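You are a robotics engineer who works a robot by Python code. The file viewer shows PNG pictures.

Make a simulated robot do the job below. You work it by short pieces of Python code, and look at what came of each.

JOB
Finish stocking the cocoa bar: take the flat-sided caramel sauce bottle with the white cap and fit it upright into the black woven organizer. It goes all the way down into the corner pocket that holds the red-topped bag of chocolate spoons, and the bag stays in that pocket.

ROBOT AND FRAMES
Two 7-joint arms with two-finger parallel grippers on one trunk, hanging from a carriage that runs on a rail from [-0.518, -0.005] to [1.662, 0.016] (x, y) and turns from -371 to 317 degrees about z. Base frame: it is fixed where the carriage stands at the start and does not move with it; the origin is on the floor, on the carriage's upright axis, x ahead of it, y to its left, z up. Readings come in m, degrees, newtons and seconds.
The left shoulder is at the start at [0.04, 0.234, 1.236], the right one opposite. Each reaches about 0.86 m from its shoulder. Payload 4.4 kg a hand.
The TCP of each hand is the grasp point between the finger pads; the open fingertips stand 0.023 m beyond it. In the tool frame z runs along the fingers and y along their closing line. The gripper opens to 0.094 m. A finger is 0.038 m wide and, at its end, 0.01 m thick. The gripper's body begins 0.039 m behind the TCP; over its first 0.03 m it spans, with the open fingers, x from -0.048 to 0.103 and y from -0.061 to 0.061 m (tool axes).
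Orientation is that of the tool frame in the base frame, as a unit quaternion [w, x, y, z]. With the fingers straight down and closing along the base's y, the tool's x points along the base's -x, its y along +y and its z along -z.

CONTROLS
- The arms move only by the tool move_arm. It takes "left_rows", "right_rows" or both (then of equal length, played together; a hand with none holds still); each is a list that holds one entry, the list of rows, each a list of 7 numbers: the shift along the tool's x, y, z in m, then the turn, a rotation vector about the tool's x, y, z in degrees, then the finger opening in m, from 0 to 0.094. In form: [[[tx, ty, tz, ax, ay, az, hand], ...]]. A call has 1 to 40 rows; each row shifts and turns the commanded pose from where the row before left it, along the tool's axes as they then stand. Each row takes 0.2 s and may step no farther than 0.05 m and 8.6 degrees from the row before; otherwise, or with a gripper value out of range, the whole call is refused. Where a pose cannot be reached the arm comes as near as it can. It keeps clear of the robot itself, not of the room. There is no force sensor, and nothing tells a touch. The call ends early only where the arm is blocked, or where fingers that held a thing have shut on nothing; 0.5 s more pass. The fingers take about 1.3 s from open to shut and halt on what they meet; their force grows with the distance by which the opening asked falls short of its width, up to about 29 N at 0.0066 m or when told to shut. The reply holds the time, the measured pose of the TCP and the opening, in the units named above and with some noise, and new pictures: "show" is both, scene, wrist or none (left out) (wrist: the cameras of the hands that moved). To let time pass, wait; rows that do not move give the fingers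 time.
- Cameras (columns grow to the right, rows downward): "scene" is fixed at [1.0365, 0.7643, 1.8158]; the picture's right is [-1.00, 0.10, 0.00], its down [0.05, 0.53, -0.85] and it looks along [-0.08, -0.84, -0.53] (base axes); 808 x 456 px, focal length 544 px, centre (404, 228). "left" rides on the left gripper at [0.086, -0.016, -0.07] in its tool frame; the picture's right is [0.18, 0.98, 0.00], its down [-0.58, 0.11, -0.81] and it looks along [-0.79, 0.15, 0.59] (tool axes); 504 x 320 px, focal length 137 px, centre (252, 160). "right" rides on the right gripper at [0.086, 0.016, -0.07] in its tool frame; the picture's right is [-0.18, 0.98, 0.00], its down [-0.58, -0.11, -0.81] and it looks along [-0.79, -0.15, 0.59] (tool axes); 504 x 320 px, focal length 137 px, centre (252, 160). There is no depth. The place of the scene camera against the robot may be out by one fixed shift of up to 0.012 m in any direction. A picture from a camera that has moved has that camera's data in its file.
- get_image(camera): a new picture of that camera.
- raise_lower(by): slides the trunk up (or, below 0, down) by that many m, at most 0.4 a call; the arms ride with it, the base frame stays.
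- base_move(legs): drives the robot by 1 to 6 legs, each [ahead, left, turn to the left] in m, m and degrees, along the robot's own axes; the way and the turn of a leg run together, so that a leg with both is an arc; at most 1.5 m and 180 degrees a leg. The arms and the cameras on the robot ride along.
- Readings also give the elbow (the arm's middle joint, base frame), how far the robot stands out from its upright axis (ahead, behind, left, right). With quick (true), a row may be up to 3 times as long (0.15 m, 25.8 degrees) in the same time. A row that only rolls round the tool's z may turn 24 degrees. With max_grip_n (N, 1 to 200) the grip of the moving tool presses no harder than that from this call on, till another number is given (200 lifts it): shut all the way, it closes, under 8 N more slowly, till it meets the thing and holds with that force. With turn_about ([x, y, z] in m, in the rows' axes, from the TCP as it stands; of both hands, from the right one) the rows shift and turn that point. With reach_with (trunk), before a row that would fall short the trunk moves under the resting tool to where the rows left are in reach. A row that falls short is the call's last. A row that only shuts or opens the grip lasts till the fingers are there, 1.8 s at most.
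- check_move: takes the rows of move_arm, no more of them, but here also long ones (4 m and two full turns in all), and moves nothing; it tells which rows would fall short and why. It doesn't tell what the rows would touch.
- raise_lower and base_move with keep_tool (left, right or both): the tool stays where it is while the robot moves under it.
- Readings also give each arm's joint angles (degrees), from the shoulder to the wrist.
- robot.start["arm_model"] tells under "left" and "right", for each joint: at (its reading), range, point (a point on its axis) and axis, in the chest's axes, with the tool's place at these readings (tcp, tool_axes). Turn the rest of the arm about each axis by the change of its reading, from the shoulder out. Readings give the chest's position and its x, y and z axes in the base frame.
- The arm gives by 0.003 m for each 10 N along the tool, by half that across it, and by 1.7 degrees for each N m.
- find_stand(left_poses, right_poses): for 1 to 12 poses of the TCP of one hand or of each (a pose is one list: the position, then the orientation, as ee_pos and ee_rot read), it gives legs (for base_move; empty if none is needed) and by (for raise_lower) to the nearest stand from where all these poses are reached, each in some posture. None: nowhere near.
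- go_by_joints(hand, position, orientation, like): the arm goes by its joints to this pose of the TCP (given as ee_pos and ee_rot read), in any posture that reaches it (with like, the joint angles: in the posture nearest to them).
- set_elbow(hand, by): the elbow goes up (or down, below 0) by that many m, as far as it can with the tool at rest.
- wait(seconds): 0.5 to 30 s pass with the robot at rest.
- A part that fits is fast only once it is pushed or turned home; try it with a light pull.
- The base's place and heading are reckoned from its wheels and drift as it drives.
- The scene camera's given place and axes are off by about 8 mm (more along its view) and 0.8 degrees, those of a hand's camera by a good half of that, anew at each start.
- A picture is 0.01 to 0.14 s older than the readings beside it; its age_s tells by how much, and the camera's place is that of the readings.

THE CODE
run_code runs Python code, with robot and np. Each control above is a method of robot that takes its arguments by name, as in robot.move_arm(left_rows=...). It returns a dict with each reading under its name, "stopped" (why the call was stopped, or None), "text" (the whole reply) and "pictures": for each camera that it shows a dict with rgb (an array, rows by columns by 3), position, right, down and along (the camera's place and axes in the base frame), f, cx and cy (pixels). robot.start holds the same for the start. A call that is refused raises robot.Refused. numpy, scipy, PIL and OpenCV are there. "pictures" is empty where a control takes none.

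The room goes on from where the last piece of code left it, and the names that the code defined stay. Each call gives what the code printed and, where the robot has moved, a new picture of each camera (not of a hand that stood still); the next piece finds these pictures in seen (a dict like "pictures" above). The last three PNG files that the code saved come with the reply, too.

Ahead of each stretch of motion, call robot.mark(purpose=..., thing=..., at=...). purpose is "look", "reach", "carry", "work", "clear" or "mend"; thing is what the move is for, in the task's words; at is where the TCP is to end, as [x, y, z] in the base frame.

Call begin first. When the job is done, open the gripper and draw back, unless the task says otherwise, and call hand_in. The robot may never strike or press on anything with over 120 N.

Request:
begin()

```text
The code runs in /workdir/runs/start0.
t: 0.0
left_ee_pos: [0.3734, 0.0697, 1.1485]
left_ee_rot: [0.0, 0.001, 1.0, 0.0]
left_grip_width: 0.0941
left_joint angles: [83.5, 27.2, -69.1, 125.3, 95.7, -108.0, 98.0]
left_elbow: [0.3879, 0.3771, 1.2085]
right_ee_pos: [0.3833, -0.2323, 1.2251]
right_ee_rot: [0.0, 0.0, 1.0, 0.0]
right_grip_width: 0.0942
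right_joint angles: [87.1, 51.5, -57.5, 126.2, -72.6, 115.2, -101.9]
right_elbow: [0.2931, -0.5084, 1.2401]
trunk travel left (down, up): [-0.373, 0.397]
robot x, y, heading: [-0.0036, -0.0031, -0.3]
stands out: [0.453, 0.094, 0.452, 0.589]
chest position: [-0.0, -0.0008, 1.2352]
chest axes: [[1.0, 0.0, 0.0], [0.0, 1.0, 0.0], [0.0, 0.0, 1.0]]
at 0 s; pictures: scene, right, left
```

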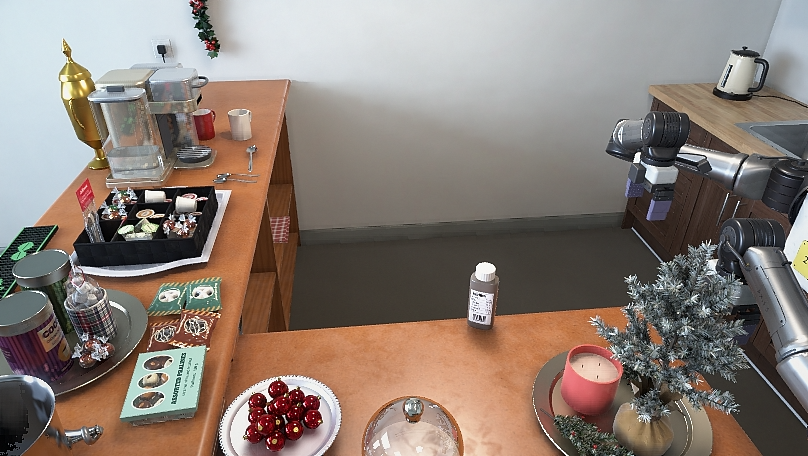

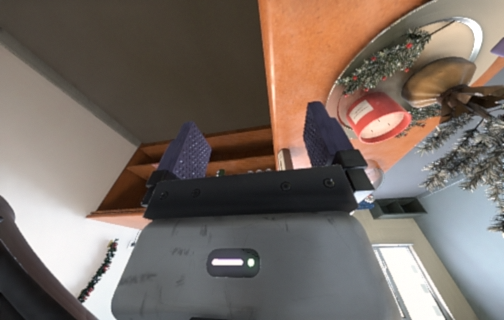

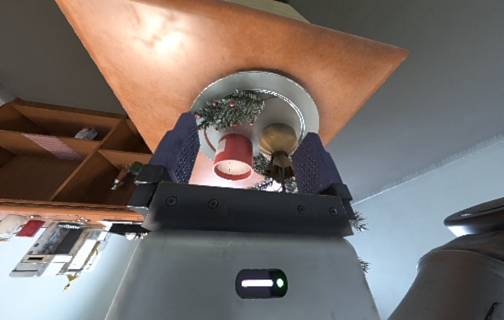

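```python
import numpy as np, cv2
from PIL import Image
s=robot.start
print(s.keys())
for k,v in s.items():
    if k not in('pictures',): print(k,v)
for k,p in s['pictures'].items():
    print(k,{a:b for a,b in p.items() if a!='rgb'},p['rgb'].shape)
def crop(p,box,sc,name):
    im=Image.fromarray(p['rgb'] if isinstance(p,dict) else p).crop(box)
    im=im.resize((int(im.width*sc),int(im.height*sc)),Image.BICUBIC); im.save(name)
S0=s['pictures']['scene']
crop(S0,(50,150,260,300),5,'a.png')
crop(S0,(430,240,540,350),8,'b.png')
crop(S0,(0,0,808,456),2,'c.png')
```

```text
dict_keys(['stopped', 'text', 't', 'left_ee_pos', 'left_ee_rot', 'left_grip_width', 'left_joint angles', 'left_elbow', 'right_ee_pos', 'right_ee_rot', 'right_grip_width', 'right_joint angles', 'right_elbow', 'trunk travel left (down, up)', 'robot x, y, heading', 'stands out', 'chest position', 'chest axes', 'pictures', 'arm_model'])
stopped None
text t: 0.0
left_ee_pos: [0.3734, 0.0697, 1.1485]
left_ee_rot: [0.0, 0.001, 1.0, 0.0]
left_grip_width: 0.0941
left_joint angles: [83.5, 27.2, -69.1, 125.3, 95.7, -108.0, 98.0]
left_elbow: [0.3879, 0.3771, 1.2085]
right_ee_pos: [0.3833, -0.2323, 1.2251]
right_ee_rot: [0.0, 0.0, 1.0, 0.0]
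right_grip_width: 0.0942
right_joint angles: [87.1, 51.5, -57.5, 126.2, -72.6, 115.2, -101.9]
right_elbow: [0.2931, -0.5084, 1.2401]
trunk travel left (down, up): [-0.373, 0.397]
robot x, y, heading: [-0.0036, -0.0031, -0.3]
stands out: [0.453, 0.094, 0.452, 0.589]
chest position: [-0.0, -0.0008, 1.2352]
chest axes: [[1.0, 0.0, 0.0], [0.0, 1.0, 0.0], [0.0, 0.0, 1.0]]
t 0.0
left_ee_pos [0.3734, 0.0697, 1.1485]
left_ee_rot [0.0, 0.001, 1.0, 0.0]
left_grip_width 0.0941
left_joint angles [83.5, 27.2, -69.1, 125.3, 95.7, -108.0, 98.0]
left_elbow [0.3879, 0.3771, 1.2085]
right_ee_pos [0.3833, -0.2323, 1.2251]
right_ee_rot [0.0, 0.0, 1.0, 0.0]
right_grip_width 0.0942
right_joint angles [87.1, 51.5, -57.5, 126.2, -72.6, 115.2, -101.9]
right_elbow [0.2931, -0.5084, 1.2401]
trunk travel left (down, up) [-0.373, 0.397]
robot x, y, heading [-0.0036, -0.0031, -0.3]
stands out [0.453, 0.094, 0.452, 0.589]
chest position [-0.0, -0.0008, 1.2352]
chest axes [[1.0, 0.0, 0.0], [0.0, 1.0, 0.0], [0.0, 0.0, 1.0]]
arm_model {'left': {'at': [83.45, 27.16, -69.08, 125.35, 95.69, -107.97, 98.02], 'range': [[-66.0, 170.0], [-23.0, 147.0], [-147.0, 147.0], [2.0, 144.0], [-164.0, 164.0], [-115.0, 115.0], [-172.0, 172.0]], 'point': [[0.04, 0.1614, 0.0], [0.04, 0.2344, 0.0], [0.1393, 0.2856, -0.0114], [0.3855, 0.3793, -0.0284], [0.4027, 0.2778, 0.0067], [0.3733, 0.0693, 0.0749], [0.3733, 0.0693, 0.0199]], 'axis': [[0.0, -1.0, 0.0], [0.114, 0.0, 0.9935], [-0.8839, -0.4565, 0.1014], [0.0554, -0.3176, -0.9466], [0.1326, 0.942, -0.3083], [-0.9902, 0.1394, 0.0], [0.0, -0.0002, 1.0]], 'slides': [False, False, False, False, False, False, False], 'tcp': [0.3733, 0.0693, -0.0871], 'tool_axes': [[-1.0, -0.0001, 0.0], [-0.0001, 1.0, 0.0002], [0.0, 0.0002, -1.0]]}, 'right': {'at': [87.11, 51.47, -57.49, 126.16, -72.55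, 115.16, -101.9], 'range': [[-66.0, 170.0], [-23.0, 147.0], [-147.0, 147.0], [2.0, 144.0], [-164.0, 164.0], [-115.0, 115.0], [-172.0, 172.0]], 'point': [[0.04, -0.1614, 0.0], [0.04, -0.2343, 0.0], [0.1099, -0.3222, -0.0035], [0.2945, -0.5109, 0.004], [0.3423, -0.4287, 0.0568], [0.3836, -0.2326, 0.1508], [0.3836, -0.2326, 0.0958]], 'axis': [[0.0, -1.0, 0.0], [-0.0504, 0.0, -0.9987], [0.6222, -0.7822, -0.0314], [-0.3773, -0.3348, 0.8634], [0.1867, 0.8857, 0.425], [-0.9785, 0.2064, -0.0003], [0.0003, -0.0002, -1.0]], 'slides': [False, False, False, False, False, False, False], 'tcp': [0.3836, -0.2327, -0.0112], 'tool_axes': [[-1.0, 0.0001, -0.0003], [0.0001, 1.0, -0.0002], [0.0003, -0.0002, -1.0]]}}
scene {'position': array([1.0365, 0.7643, 1.8158]), 'right': array([-0.9954,  0.0955,  0.    ]), 'down': array([ 0.0505,  0.5264, -0.8488]), 'along': array([-0.0811, -0.8449, -0.5288]), 'f': 543.9, 'cx': 404.0, 'cy': 228.0, 'age_s': 0.114} (456, 808, 3)
right {'position': array([ 0.2972, -0.2167,  1.2949]), 'right': array([1.840e-01, 9.829e-01, 1.000e-04]), 'down': array([ 0.5814, -0.1089,  0.8063]), 'along': array([ 0.7926, -0.1483, -0.5915]), 'f': 136.8, 'cx': 252.0, 'cy': 160.0, 'age_s': 0.096} (320, 504, 3)
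left {'position': array([0.2871, 0.0533, 1.2177]), 'right': array([-1.864e-01,  9.825e-01,  6.000e-04]), 'down': array([0.581 , 0.1098, 0.8065]), 'along': array([ 0.7923,  0.1506, -0.5912]), 'f': 136.8, 'cx': 252.0, 'cy': 160.0, 'age_s': 0.12} (320, 504, 3)
at 0 s; pictures: a.png, b.png, c.png
```

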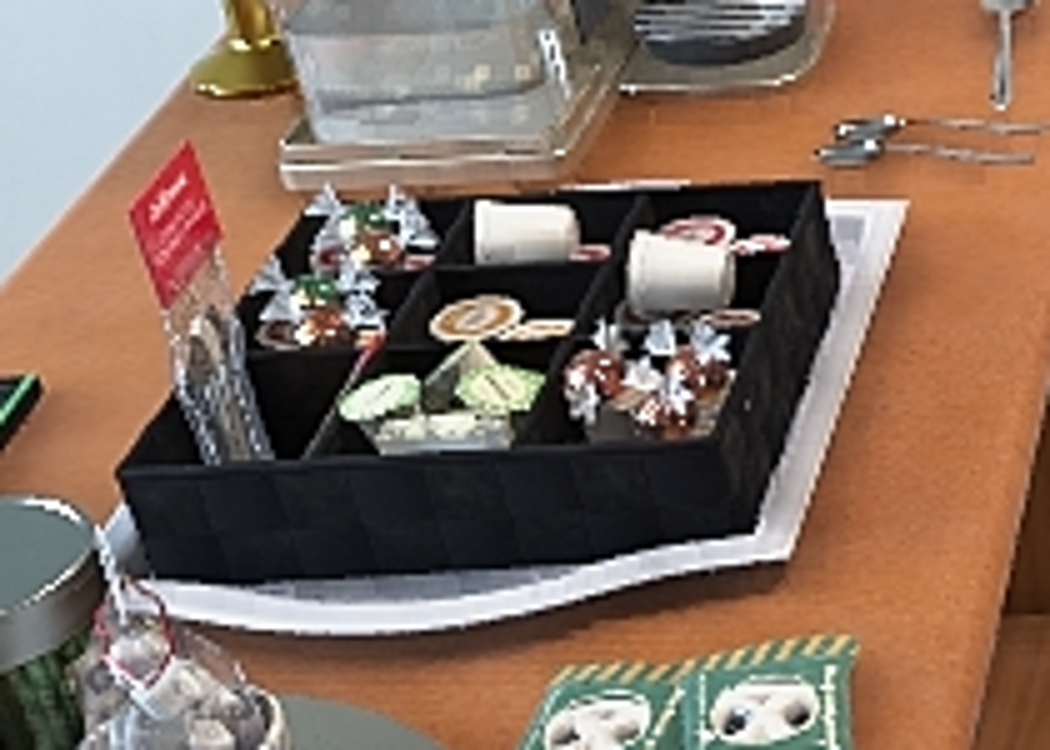

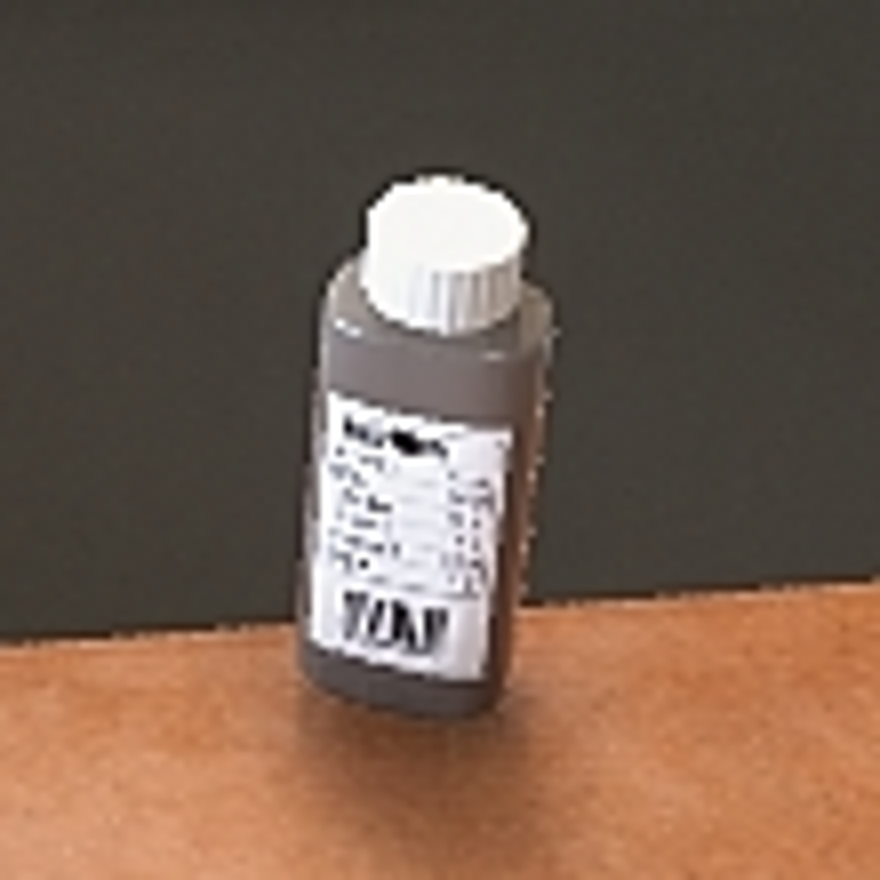

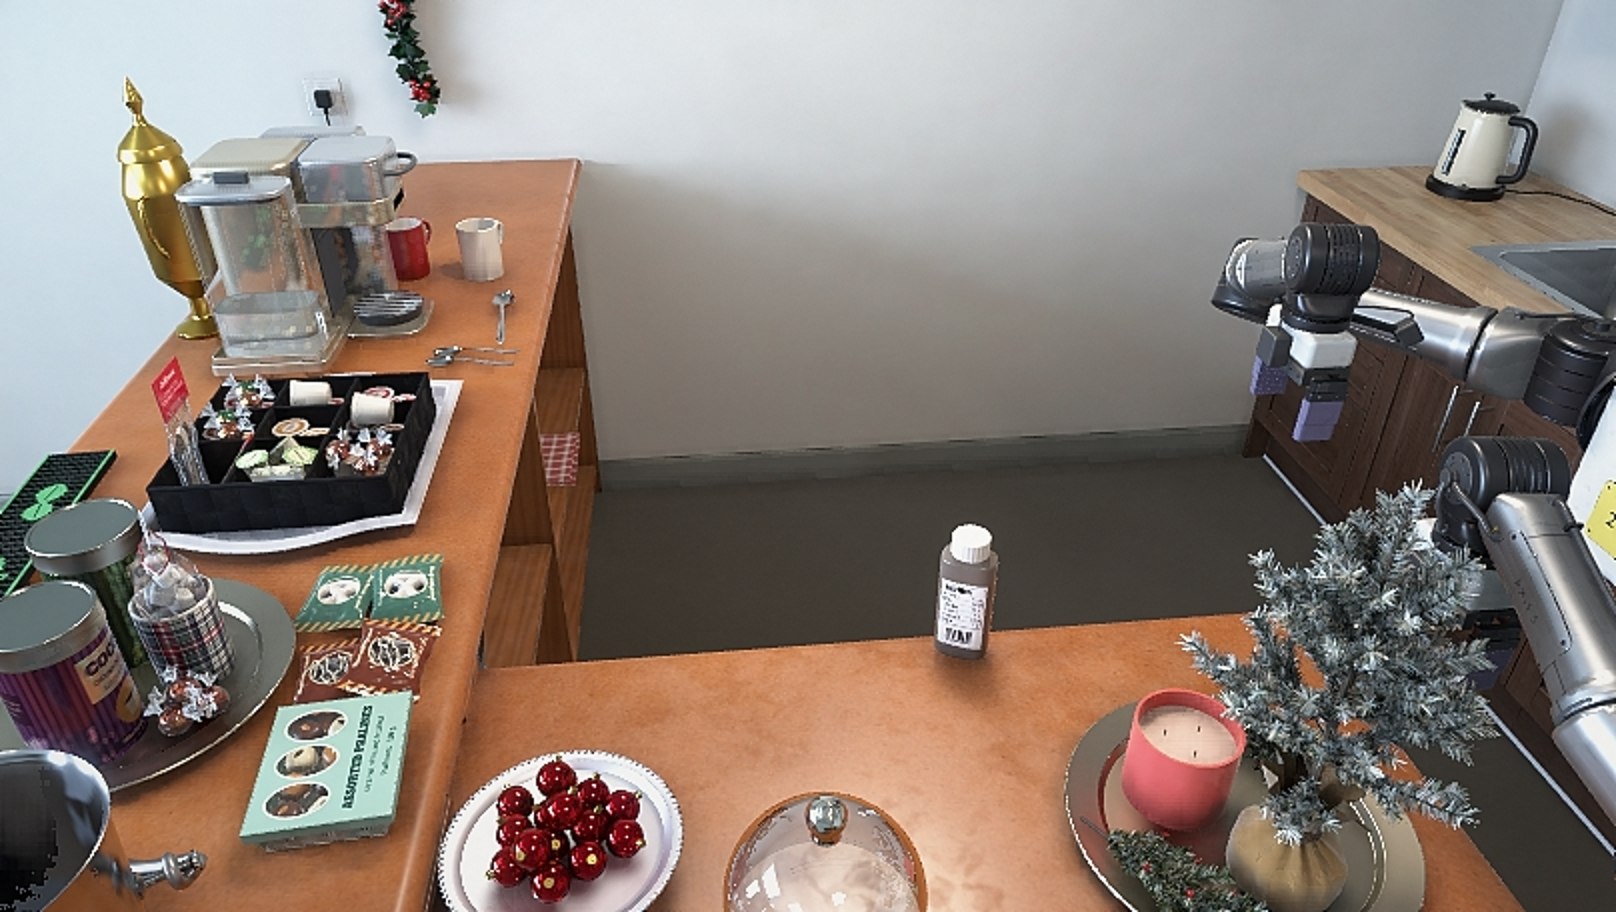

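```python
L0=s['pictures']['left'];R0=s['pictures']['right']
crop(L0,(0,0,504,320),3,'a.png')
crop(R0,(0,0,504,320),3,'b.png')
crop(S0,(520,230,808,456),4,'c.png')
```

```text
at 0 s; pictures: a.png, b.png, c.png
```

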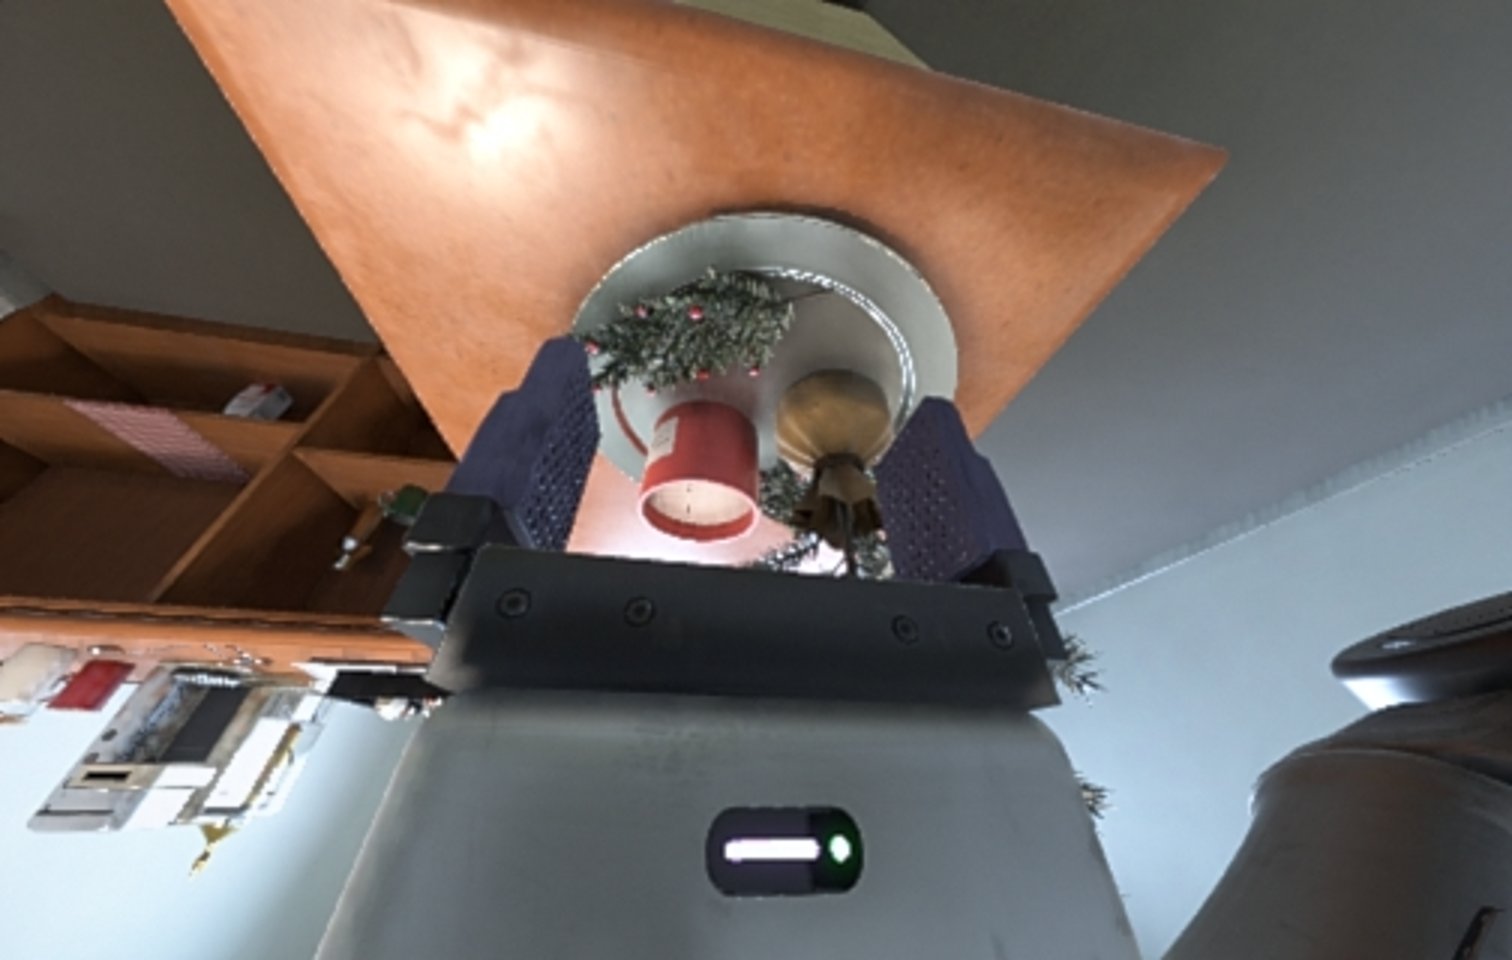

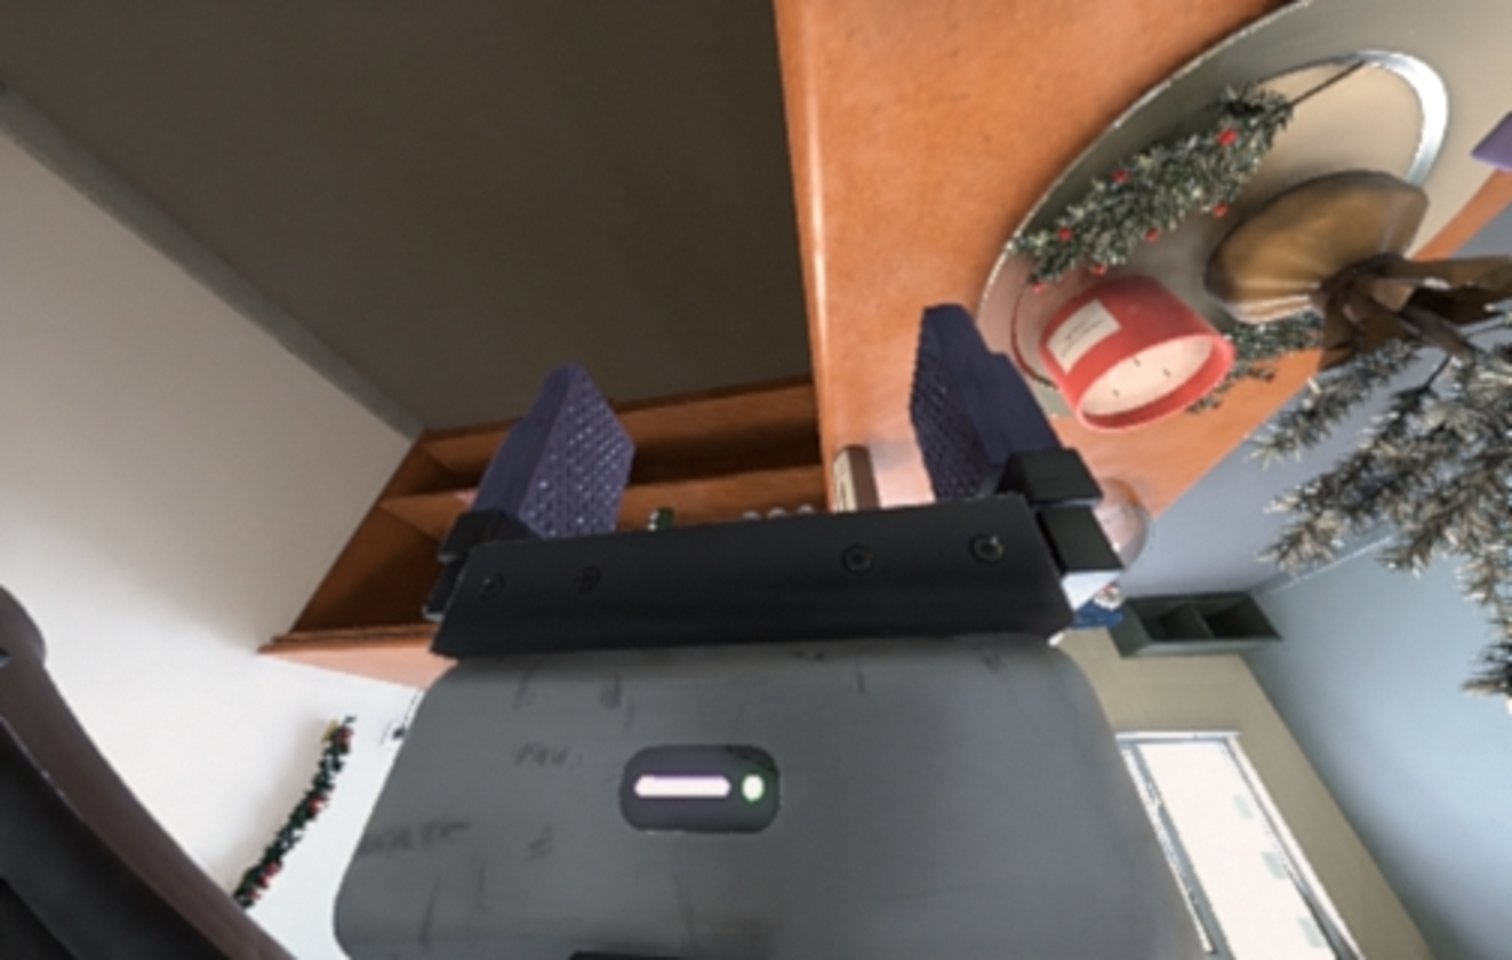

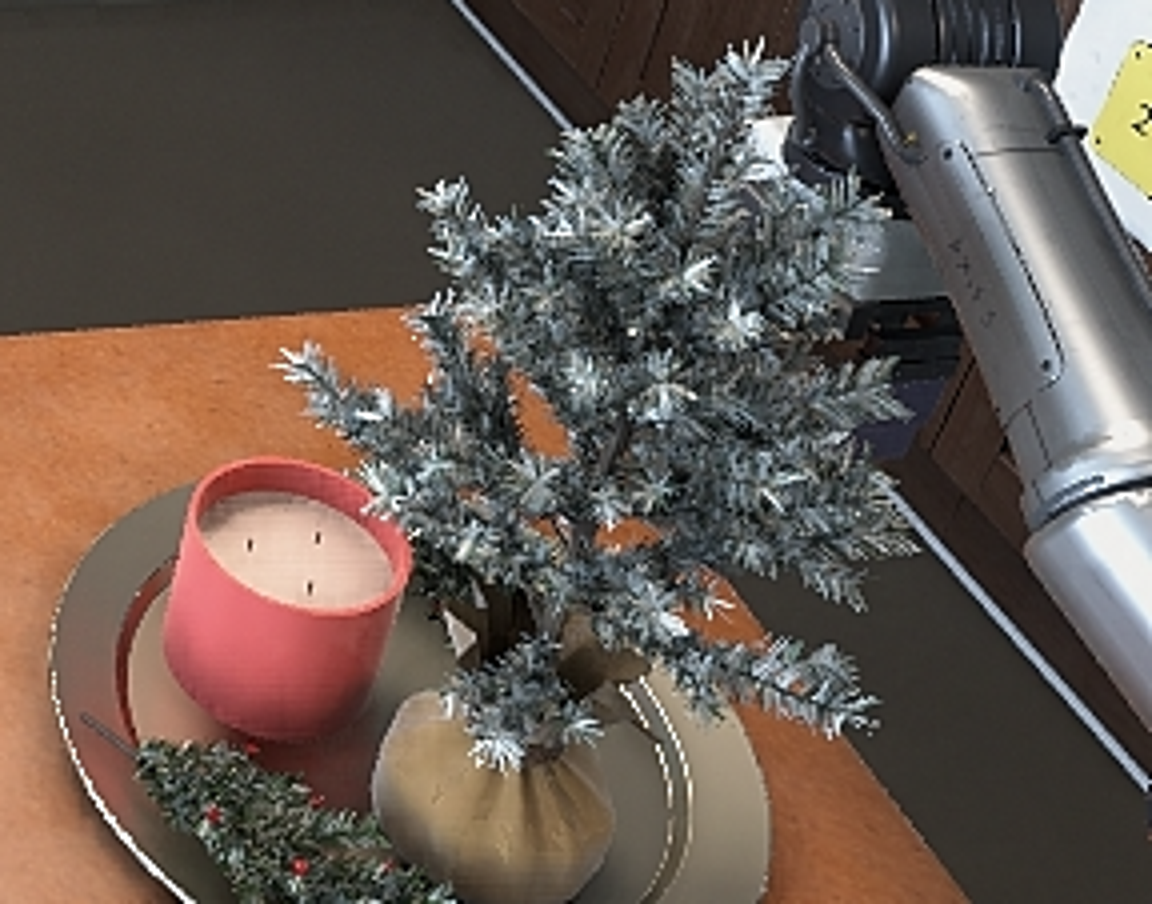

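```python
np.set_printoptions(precision=4,suppress=True)
def ray(p,u,v):
    d=np.array(p['along'])+np.array(p['right'])*(u-p['cx'])/p['f']+np.array(p['down'])*(v-p['cy'])/p['f']
    return np.array(p['position']),d/np.linalg.norm(d)
def tri(*obs):
    A=np.zeros((3,3));b=np.zeros(3);rs=[ray(*o) for o in obs]
    for o,d in rs:
        M=np.eye(3)-np.outer(d,d);A+=M;b+=M@o
    x=np.linalg.solve(A,b)
    return x,[round(float(np.linalg.norm(np.cross(x-o,d))),4) for o,d in rs]
def onz(p,u,v,z):
    o,d=ray(p,u,v);return o+d*(z-o[2])/d[2]
def proj(p,X):
    d=np.array(X)-p['position'];z=d@p['along']
    return np.array([p['cx']+p['f']*(d@p['right'])/z,p['cy']+p['f']*(d@p['down'])/z]).T
print('candle',tri((L0,699/3,507/3),(R0,1152/3,382/3),(S0,520+298/4,230+535/4)))
print('far corner',tri((R0,260/3,652/3),(S0,581/2,159/2)))
print('bottle base',tri((R0,850/3,447/3),(S0,430+505/8,240+680/8)))
print('gold tip',tri((L0,194/3,875/3),(S0,127/2,77/2)))
print('red mug',tri((L0,92/3,686/3),(S0,407/2,250/2)))
print('white mug',tri((L0,30/3,672/3),(S0,480/2,250/2)))
print('plate rim left', tri((L0,690/3,312/3),(R0,1228/3,136/3)))
for z in (0.85,0.88,0.9,0.92,0.95):
    print(z,'edge',onz(S0,240,334,z),onz(S0,620,307,z),'| L',onz(L0,170/3,0,z),onz(L0,450/3,445/3,z),'| R',onz(R0,776/3,0,z),onz(R0,826/3,500/3,z))
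print(proj(S0,s['right_ee_pos']),proj(S0,s['left_ee_pos']))
```

```text
candle (array([0.5874, 0.0572, 1.0312]), [0.0041, 0.0106, 0.0141])
far corner (array([ 1.3518, -2.0178,  0.98  ]), [0.0161, 0.0161])
bottle base (array([ 0.7313, -0.1744,  0.9398]), [0.0067, 0.0067])
gold tip (array([ 1.9216, -1.0608,  1.4148]), [0.0106, 0.0106])
red mug (array([ 1.6144, -1.2765,  1.0431]), [0.0059, 0.0059])
white mug (array([ 1.4758, -1.2626,  1.0411]), [0.0081, 0.0081])
plate rim left (array([0.4237, 0.0399, 0.995 ]), [0.004, 0.004])
0.85 edge [ 1.3549 -0.3085  0.85  ] [ 0.3418 -0.3177  0.85  ] | L [ 0.3778 -0.2774  0.85  ] [ 0.778  -0.2759  0.85  ] | R [ 0.3324 -0.2089  0.85  ] [ 0.9839 -0.2054  0.85  ]
0.88 edge [ 1.345  -0.2751  0.88  ] [ 0.3633 -0.2841  0.88  ] | L [ 0.3704 -0.2504  0.88  ] [ 0.738  -0.2491  0.88  ] | R [ 0.3301 -0.2094  0.88  ] [ 0.9376 -0.2061  0.88  ]
0.9 edge [ 1.3384 -0.2529  0.9   ] [ 0.3777 -0.2616  0.9   ] | L [ 0.3655 -0.2324  0.9   ] [ 0.7113 -0.2312  0.9   ] | R [ 0.3285 -0.2098  0.9   ] [ 0.9067 -0.2067  0.9   ]
0.92 edge [ 1.3318 -0.2307  0.92  ] [ 0.3921 -0.2392  0.92  ] | L [ 0.3606 -0.2144  0.92  ] [ 0.6846 -0.2133  0.92  ] | R [ 0.3269 -0.2101  0.92  ] [ 0.8759 -0.2072  0.92  ]
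0.95 edge [ 1.3219 -0.1974  0.95  ] [ 0.4137 -0.2056  0.95  ] | L [ 0.3532 -0.1874  0.95  ] [ 0.6445 -0.1864  0.95  ] | R [ 0.3245 -0.2106  0.95  ] [ 0.8296 -0.2079  0.95  ]
[654.0285 202.6779] [729.0302 319.5778]
at 0 s; pictures: none, as the robot has not moved
```

```python
def avg(cam,n=8):
    ps=[robot.get_image(camera=cam)['pictures'][cam] for i in range(n)]
    p=dict(ps[-1]);p['rgb']=np.clip(np.mean([q['rgb'].astype(float) for q in ps],0)+.5,0,255).astype(np.uint8)
    for k in('position','right','down','along'): p[k]=np.mean([q[k] for q in ps],0)
    return p
from PIL import ImageDraw
def gcrop(p,box,sc,name,gamma=1.0,step=10,pts=None,lines=None):
    a=(255*(p['rgb']/255.)**gamma).astype(np.uint8)
    im=Image.fromarray(a).crop(box);im=im.resize((int(im.width*sc),int(im.height*sc)),Image.BICUBIC)
    d=ImageDraw.Draw(im)
    if step:
        for u in range(-(-box[0]//step)*step,box[2],step):
            x=(u-box[0])*sc;d.line([x,0,x,8],fill=(255,255,0));d.text((x+2,8),str(u),fill=(255,255,0))
        for v in range(-(-box[1]//step)*step,box[3],step):
            y=(v-box[1])*sc;d.line([0,y,8,y],fill=(255,255,0));d.text((10,y-5),str(v),fill=(255,255,0))
    if pts is not None:
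        for u,v in pts:
            x=(u-box[0])*sc;y=(v-box[1])*sc;d.ellipse([x-2,y-2,x+2,y+2],outline=(0,255,0))
    if lines is not None:
        for ln in lines:
            d.line([((u-box[0])*sc,(v-box[1])*sc) for u,v in ln],fill=(0,255,255))
    im.save(name)
r=robot.get_image(camera='scene');print(r['text'])
S1=avg('scene')
gcrop(S1,(60,170,150,280),9,'a.png',0.5)
gcrop(S1,(455,250,510,340),11,'b.png',1)
gcrop(S1,(60,170,240,285),7,'c.png',0.5)
```

```text
taken
at 0 s; pictures: a.png, b.png, c.png
```

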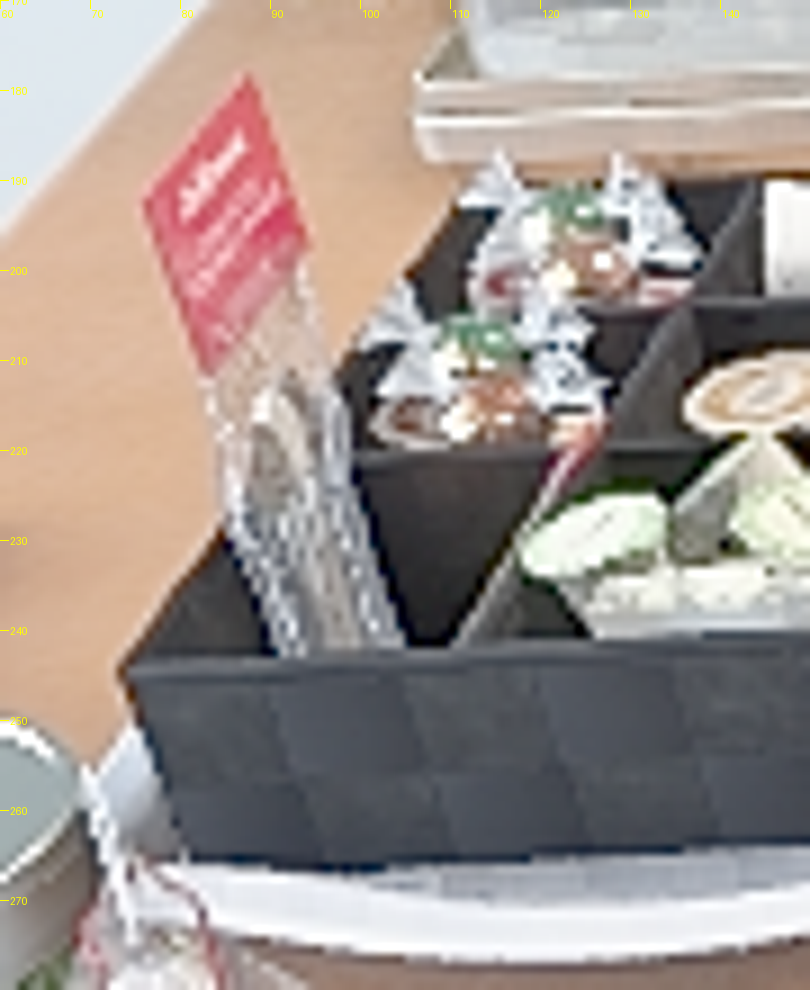

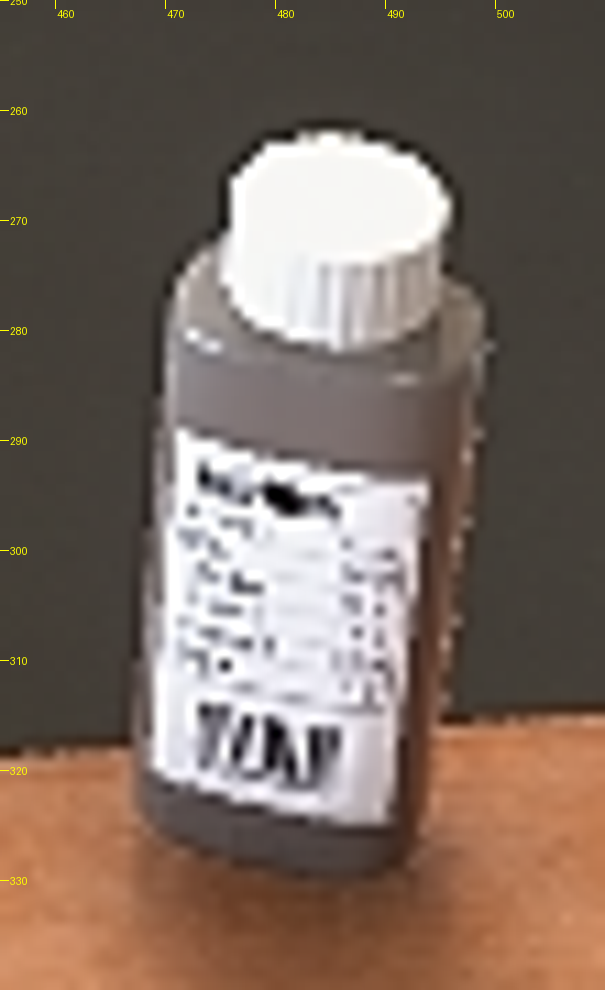

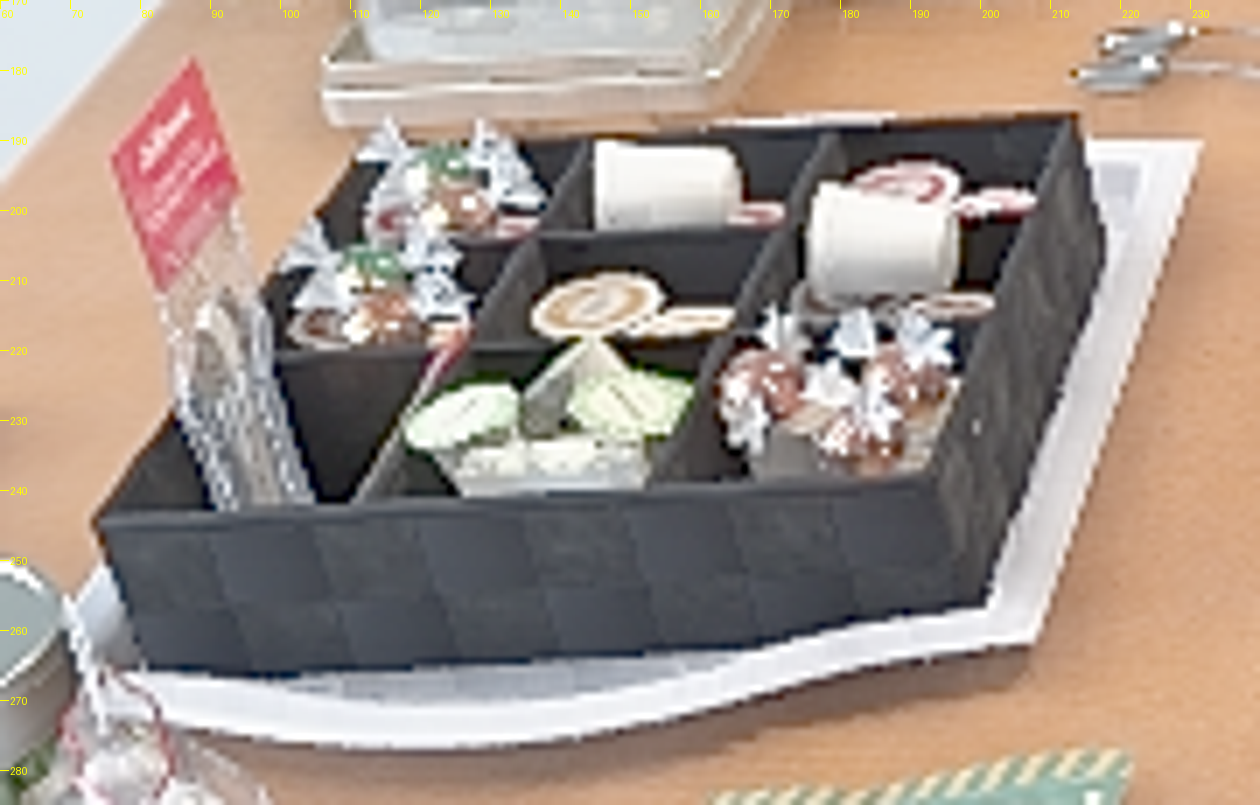

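```python
for z in (1.04,1.06,1.08):
    print('rim z',z)
    for n,(u,v) in dict(NL=(73.2,244.3),NR=(193.5,238.5),FR=(213.7,186.2),FL=(113,190.5),pNR=(111,242.2),pFR=(125,220),pFL=(92,221)).items(): print('  ',n,onz(S1,u,v,z))
    P=onz(S1,73.2,244.3,z)
    print([ (h,proj(S1,P-[0,0,h]).round(1)) for h in (0.06,0.07,0.08)])
# bar edge
for z in (0.97,0.99,1.01):
    print(z,onz(S1,290.5,80,z),onz(S1,213,450,z), onz(L0,0,612/3,z),onz(L0,380/3,628/3,z),onz(R0,262/3,652/3,z),onz(R0,430/3,640/3,z))
for z in (0.925,0.94):
    a=onz(S1,468.8,320.5,z+.012);b=onz(S1,490.3,325,z+.012);print('label',a,b,np.linalg.norm(a-b),np.degrees(np.arctan2(*(a-b)[[1,0]])))
    print('base front',onz(S1,479.5,329,z))
    for h in (0.12,0.13,0.14,0.15):
        c=onz(S1,485.8,268,z+h);print(h,c,np.linalg.norm(onz(S1,475.8,268,z+h)-onz(S1,495.8,268,z+h)))
    for h in (0.08,0.09):
        a=onz(S1,471,289,z+h);b=onz(S1,494,293.7,z+h);print('label top',a,b,np.linalg.norm(a-b),np.degrees(np.arctan2(*(a-b)[[1,0]])))
print('tree base',tri((L0,835/3,420/3),(R0,1315/3,245/3),(S0,520+492/4,230+800/4)))
for z in(1.2,1.25,1.3,1.35): print(z,onz(S0,705,245,z))
```

```text
rim z 1.04
   NL [ 1.7725 -0.4776  1.04  ]
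   NR [ 1.4707 -0.4761  1.04  ]
   FR [ 1.4771 -0.7733  1.04  ]
   FL [ 1.7755 -0.7737  1.04  ]
   pNR [ 1.6792 -0.4785  1.04  ]
   pFR [ 1.6807 -0.5905  1.04  ]
   pFL [ 1.7694 -0.5936  1.04  ]
[(0.06, array([ 80.6, 263.3])), (0.07, array([ 81.8, 266.4])), (0.08, array([ 83. , 269.4]))]
rim z 1.06
   NL [ 1.7535 -0.4456  1.06  ]
   NR [ 1.4595 -0.4441  1.06  ]
   FR [ 1.4658 -0.7337  1.06  ]
   FL [ 1.7565 -0.734   1.06  ]
   pNR [ 1.6626 -0.4464  1.06  ]
   pFR [ 1.6641 -0.5555  1.06  ]
   pFL [ 1.7505 -0.5586  1.06  ]
[(0.06, array([ 80.8, 263.8])), (0.07, array([ 82. , 266.9])), (0.08, array([ 83.2, 270.1]))]
rim z 1.08
   NL [ 1.7346 -0.4135  1.08  ]
   NR [ 1.4483 -0.4122  1.08  ]
   FR [ 1.4544 -0.694   1.08  ]
   FL [ 1.7374 -0.6944  1.08  ]
   pNR [ 1.6461 -0.4144  1.08  ]
   pFR [ 1.6475 -0.5206  1.08  ]
   pFL [ 1.7316 -0.5236  1.08  ]
[(0.06, array([ 81. , 264.3])), (0.07, array([ 82.2, 267.5])), (0.08, array([ 83.5, 270.8]))]
0.97 [ 1.3571 -2.0984  0.97  ] [1.3158 0.123  0.97  ] [ 1.2711 -1.155   0.97  ] [ 1.2524 -0.5311  0.97  ] [ 1.3407 -1.9802  0.97  ] [ 1.3204 -1.3553  0.97  ]
0.99 [ 1.3495 -2.0308  0.99  ] [1.3092 0.1382 0.99  ] [ 1.1917 -1.0575  0.99  ] [ 1.1744 -0.4839  0.99  ] [ 1.2764 -1.8717  0.99  ] [ 1.2574 -1.2852  0.99  ]
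1.01 [ 1.3419 -1.9631  1.01  ] [1.3026 0.1534 1.01  ] [ 1.1122 -0.9599  1.01  ] [ 1.0965 -0.4367  1.01  ] [ 1.2122 -1.7631  1.01  ] [ 1.1945 -1.2151  1.01  ]
label [ 0.787 -0.207  0.937] [ 0.7393 -0.1865  0.937 ] 0.05195170074136374 -23.28010571548302
base front [ 0.7641 -0.1881  0.925 ]
0.12 [ 0.7404 -0.268   1.045 ] 0.04793893956825084
0.13 [ 0.7443 -0.2546  1.055 ] 0.047317002106286005
0.14 [ 0.7481 -0.2412  1.065 ] 0.046695064644321146
0.15 [ 0.752  -0.2279  1.075 ] 0.04607312718235633
label top [ 0.7792 -0.2415  1.005 ] [ 0.7286 -0.2188  1.005 ] 0.05538056293053902 -24.21393073332308
label top [ 0.7823 -0.2291  1.015 ] [ 0.7324 -0.2067  1.015 ] 0.05469752688058173 -24.21393073332329
label [ 0.7913 -0.1904  0.952 ] [ 0.7444 -0.1702  0.952 ] 0.05106495118387578 -23.280105715482907
base front [ 0.7687 -0.1721  0.94  ]
0.12 [ 0.7462 -0.2479  1.06  ] 0.0470060333753037
0.13 [ 0.75   -0.2345  1.07  ] 0.04638409591333876
0.14 [ 0.7539 -0.2212  1.08  ] 0.04576215845137404
0.15 [ 0.7577 -0.2078  1.09  ] 0.045140220989408966
label top [ 0.7839 -0.2229  1.02  ] [ 0.7343 -0.2006  1.02  ] 0.054356008855603086 -24.213930733323263
label top [ 0.7871 -0.2105  1.03  ] [ 0.7381 -0.1885  1.03  ] 0.0536729728056457 -24.213930733323263
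tree base (array([0.5247, 0.1638, 0.9697]), [0.0037, 0.0103, 0.0137])
1.2 [ 0.3375 -0.0958  1.2   ]
1.25 [ 0.3942 -0.0259  1.25  ]
1.3 [0.451  0.0439 1.3   ]
1.35 [0.5077 0.1137 1.35  ]
at 0 s; pictures: none, as the robot has not moved
```

```python
from scipy.spatial.transform import Rotation as Rot
def q2R(q): return Rot.from_quat([q[1],q[2],q[3],q[0]]).as_matrix()
def R2q(R):
    q=Rot.from_matrix(R).as_quat();return [float(q[3]),float(q[0]),float(q[1]),float(q[2])]
P=np.array(s['right_ee_pos']);R=q2R(s['right_ee_rot'])
pts=[P+R@np.array(v) for v in [(x,y,0.023) for x in(-.019,.019) for y in(-.047,.047,.057)]+[(0.086,0.016,-0.07),(0,0,-0.162),(0,0,0)]]
box=[P+R@np.array(v) for v in [(-.048,-.061,-.039),(.103,-.061,-.039),(.103,.061,-.039),(-.048,.061,-.039),(-.048,-.061,-.039)]]
gcrop(S1,(595,100,725,230),8,'a.png',0.7,pts=proj(S1,pts),lines=[proj(S1,box)])
gcrop(S1,(700,130,808,456),3,'b.png',0.7,step=20)
```

```text
at 0 s; pictures: a.png, b.png
```

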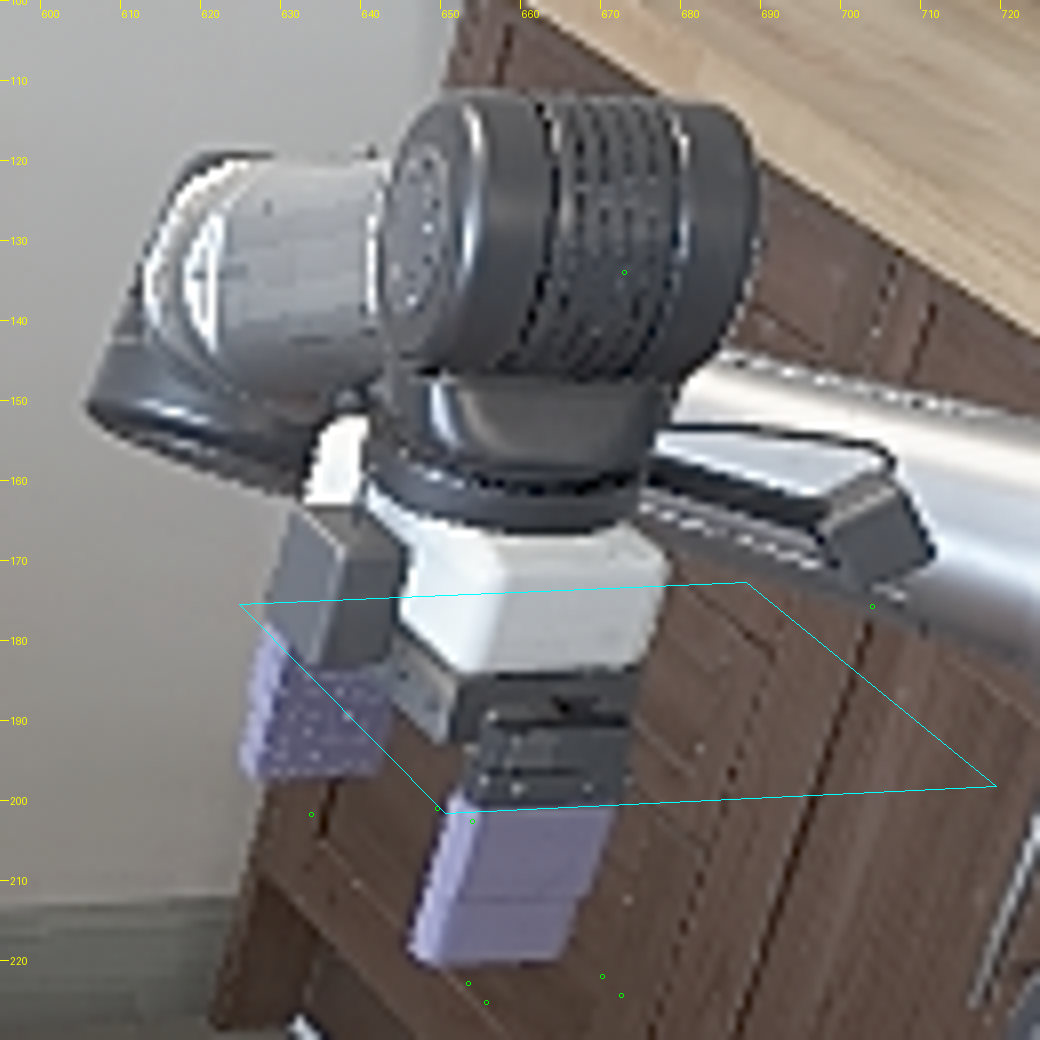

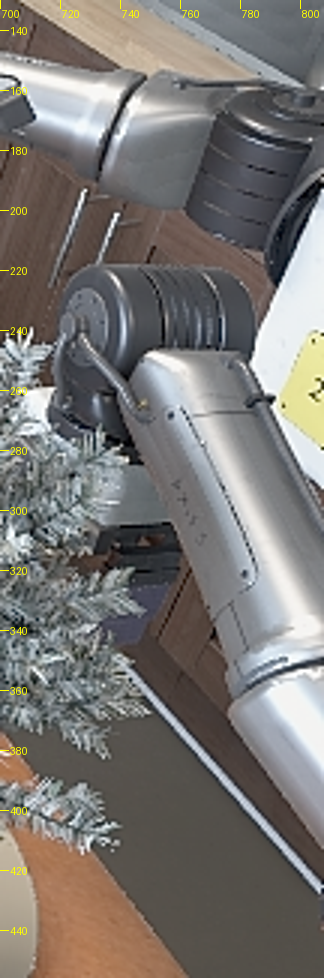

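```python
from scipy.optimize import least_squares
AM=s['arm_model']
def fk(h,q):
    m=AM[h];R=np.eye(3);t=np.zeros(3);pts=[]
    for i in range(7):
        p=np.array(m['point'][i]);a=np.array(m['axis'][i]);a/=np.linalg.norm(a)
        pts.append(R@p+t)
        Ri=Rot.from_rotvec(a*np.radians(q[i]-m['at'][i])).as_matrix()
        t=R@(p-Ri@p)+t;R=R@Ri
    return R@np.array(m['tcp'])+t,R@np.array(m['tool_axes']).T,pts
Rz=lambda a:Rot.from_euler('z',a,degrees=True).as_matrix()
Ry=lambda a:Rot.from_euler('y',a,degrees=True).as_matrix()
RD=np.diag([-1.,1,-1])
def ori(yaw,tilt): return Rz(yaw)@Ry(-tilt)@RD
def ik(h,P,R,q0,chest,phi):
    Pc=Rz(-phi)@(np.array(P)-chest);Rc=Rz(-phi)@R
    lo,hi=np.array(AM[h]['range']).T
    def f(q):
        p,r,_=fk(h,q);return np.r_[(p-Pc)*1000,np.degrees(Rot.from_matrix(r@Rc.T).as_rotvec())*5,(q-q0)*0.02]
    o=least_squares(f,np.clip(q0,lo+.01,hi-.01),bounds=(lo,hi));return o.x,np.linalg.norm(o.fun[:6])
def track(h,q,P,R,chest,phi,n=15):
    p0,r0,_=fk(h,q);p0=Rz(phi)@p0+chest;r0=Rz(phi)@r0;rv=Rot.from_matrix(R@r0.T).as_rotvec();w=0
    for k in range(1,n+1):
        q,e=ik(h,p0+(np.array(P)-p0)*k/n,Rot.from_rotvec(rv*k/n).as_matrix()@r0,q,chest,phi);w=max(w,e)
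    return q,w
print(ori(0,20))
B=[0.745,-0.19,1.07];T=[1.67,-0.50,1.125]
for h,X,phi,yaw,X2,phi2 in [('right',.28,0,66,1.2,0),('right',.4,0,66,1.25,-20),('right',.4,30,66,1.25,-20),('right',.3,0,-114,1.25,-20),('right',.3,0,-114,1.2,0),('left',.45,0,66,1.2,-60),('left',.45,-30,-114,1.2,-60),('left',.35,-30,66,1.2,-60)]:
    q=np.array(s[h+'_joint angles']);c=np.array([X,0,1.6])
    q1,e=track(h,q,B,ori(yaw,20),c,phi)
    q2,e2=track(h,q1,T,ori(0,20),np.array([X2,0,1.6]),phi2)
    print(h,X,phi,yaw,q1.round(0),round(e,1),(Rz(phi)@fk(h,q1)[2][3]+c).round(2),'|',X2,phi2,q2.round(0),round(e2,1),(Rz(phi2)@fk(h,q2)[2][3]+[X2,0,1.6]).round(2))
```

```text
[[-0.9397  0.      0.342 ]
 [ 0.      1.      0.    ]
 [-0.342   0.     -0.9397]]
right 0.28 0 66 [  73.   32. -133.   87. -114.   19. -172.] 0.0 [ 0.63 -0.41  1.48] | 1.2 0 [  70.   65. -120.   84. -116.   25. -138.] 0.0 [ 1.41 -0.56  1.52]
right 0.4 0 66 [  42.   49.  -97.  106. -140.   42. -172.] 0.0 [ 0.62 -0.5   1.4 ] | 1.25 -20 [  52.   47.  -84.   78. -119.   45. -160.] 0.0 [ 1.33 -0.55  1.43]
right 0.4 30 66 [ -18.   67.  -46.  118. -164.   37. -152.] 17.3 [ 0.69 -0.49  1.43] | 1.25 -20 [  34.   42.  -52.   78. -130.   58. -172.] 0.0 [ 1.3  -0.51  1.37]
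right 0.3 0 -114 [  43.   27.  -80.   80. -133.   91.   -9.] 0.0 [ 0.58 -0.38  1.35] | 1.25 -20 [  66.   46. -107.   78. -113.   35. -153.] 0.0 [ 1.36 -0.55  1.48]
right 0.3 0 -114 [  43.   27.  -80.   80. -133.   91.   -9.] 0.0 [ 0.58 -0.38  1.35] | 1.2 0 [  60.   67. -106.   84. -117.   29. -143.] 0.0 [ 1.39 -0.57  1.51]
left 0.45 0 66 [  42.  -23. -106.   55.   42.  -90.  159.] 0.0 [0.71 0.06 1.35] | 1.2 -60 [ 63.   3. -94.  29.  58. -65.  99.] 0.0 [ 1.58 -0.21  1.43]
left 0.45 -30 -114 [  53.   19. -109.   94.   46.  -47.    8.] 0.0 [0.89 0.12 1.37] | 1.2 -60 [ 57.   2. -68.  29.  35. -70.  94.] 0.0 [ 1.57 -0.2   1.4 ]
left 0.35 -30 66 [ 47.   8. -91.  70.  46. -91. 167.] 0.0 [0.75 0.06 1.35] | 1.2 -60 [ 62.   3. -90.  29.  55. -66.  98.] 0.0 [ 1.58 -0.21  1.42]
at 0 s; pictures: none, as the robot has not moved
```

```python
robot.mark(purpose='reach',thing='caramel sauce bottle',at=[0.745,-0.19,1.07])
r=robot.raise_lower(by=0.37);print(r['text'])
if not r['stopped']:
    Ra=avg('right',4);La=avg('left',4);Sa=avg('scene',4);ra=r
    r=robot.base_move(legs=[[0.30,0,0]]);print(r['text'])
    Rb=avg('right',6);Lb=avg('left',6);Sb=avg('scene',6);rb=r
    gcrop(Rb,(0,0,504,320),3,'a.png',step=20);gcrop(Lb,(0,0,504,320),3,'b.png',step=20)
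```

```text
t: 5.1
left_ee_pos: [0.3728, 0.0695, 1.5182]
left_ee_rot: [0.0, 0.001, 1.0, 0.0]
left_grip_width: 0.0941
left_joint angles: [83.6, 27.3, -69.3, 125.4, 95.6, -107.8, 97.9]
left_elbow: [0.3864, 0.3791, 1.5784]
right_ee_pos: [0.3835, -0.233, 1.5952]
right_ee_rot: [0.0, 0.0, 1.0, 0.0]
right_grip_width: 0.0942
right_joint angles: [87.2, 51.5, -57.6, 126.2, -72.5, 115.1, -101.9]
right_elbow: [0.2948, -0.5123, 1.6083]
trunk travel left (down, up): [-0.743, 0.027]
robot x, y, heading: [-0.0036, -0.0031, -0.3]
stands out: [0.453, 0.094, 0.453, 0.589]
chest position: [0.0002, 0.0004, 1.6058]
chest axes: [[1.0, 0.0, 0.0], [0.0, 1.0, 0.0], [0.0, 0.0, 1.0]]
t: 7.3
left_ee_pos: [0.6719, 0.0702, 1.5195]
left_ee_rot: [0.0, 0.001, 1.0, 0.0]
left_grip_width: 0.0941
left_joint angles: [83.6, 27.2, -69.2, 125.3, 95.8, -107.8, 97.9]
left_elbow: [0.6872, 0.3801, 1.581]
right_ee_pos: [0.6803, -0.2305, 1.5952]
right_ee_rot: [0.0, 0.003, 1.0, 0.0]
right_grip_width: 0.0942
right_joint angles: [87.2, 51.4, -57.6, 126.1, -72.5, 115.1, -101.9]
right_elbow: [0.589, -0.5106, 1.6102]
trunk travel left (down, up): [-0.743, 0.027]
robot x, y, heading: [0.3004, 0.0008, -0.5]
stands out: [0.453, 0.094, 0.453, 0.589]
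chest position: [0.2991, 0.003, 1.6056]
chest axes: [[1.0, -0.0044, 0.0], [0.0044, 1.0, 0.0], [0.0, 0.0, 1.0]]
at 7 s; pictures: scene, right, left, a.png, b.png
```

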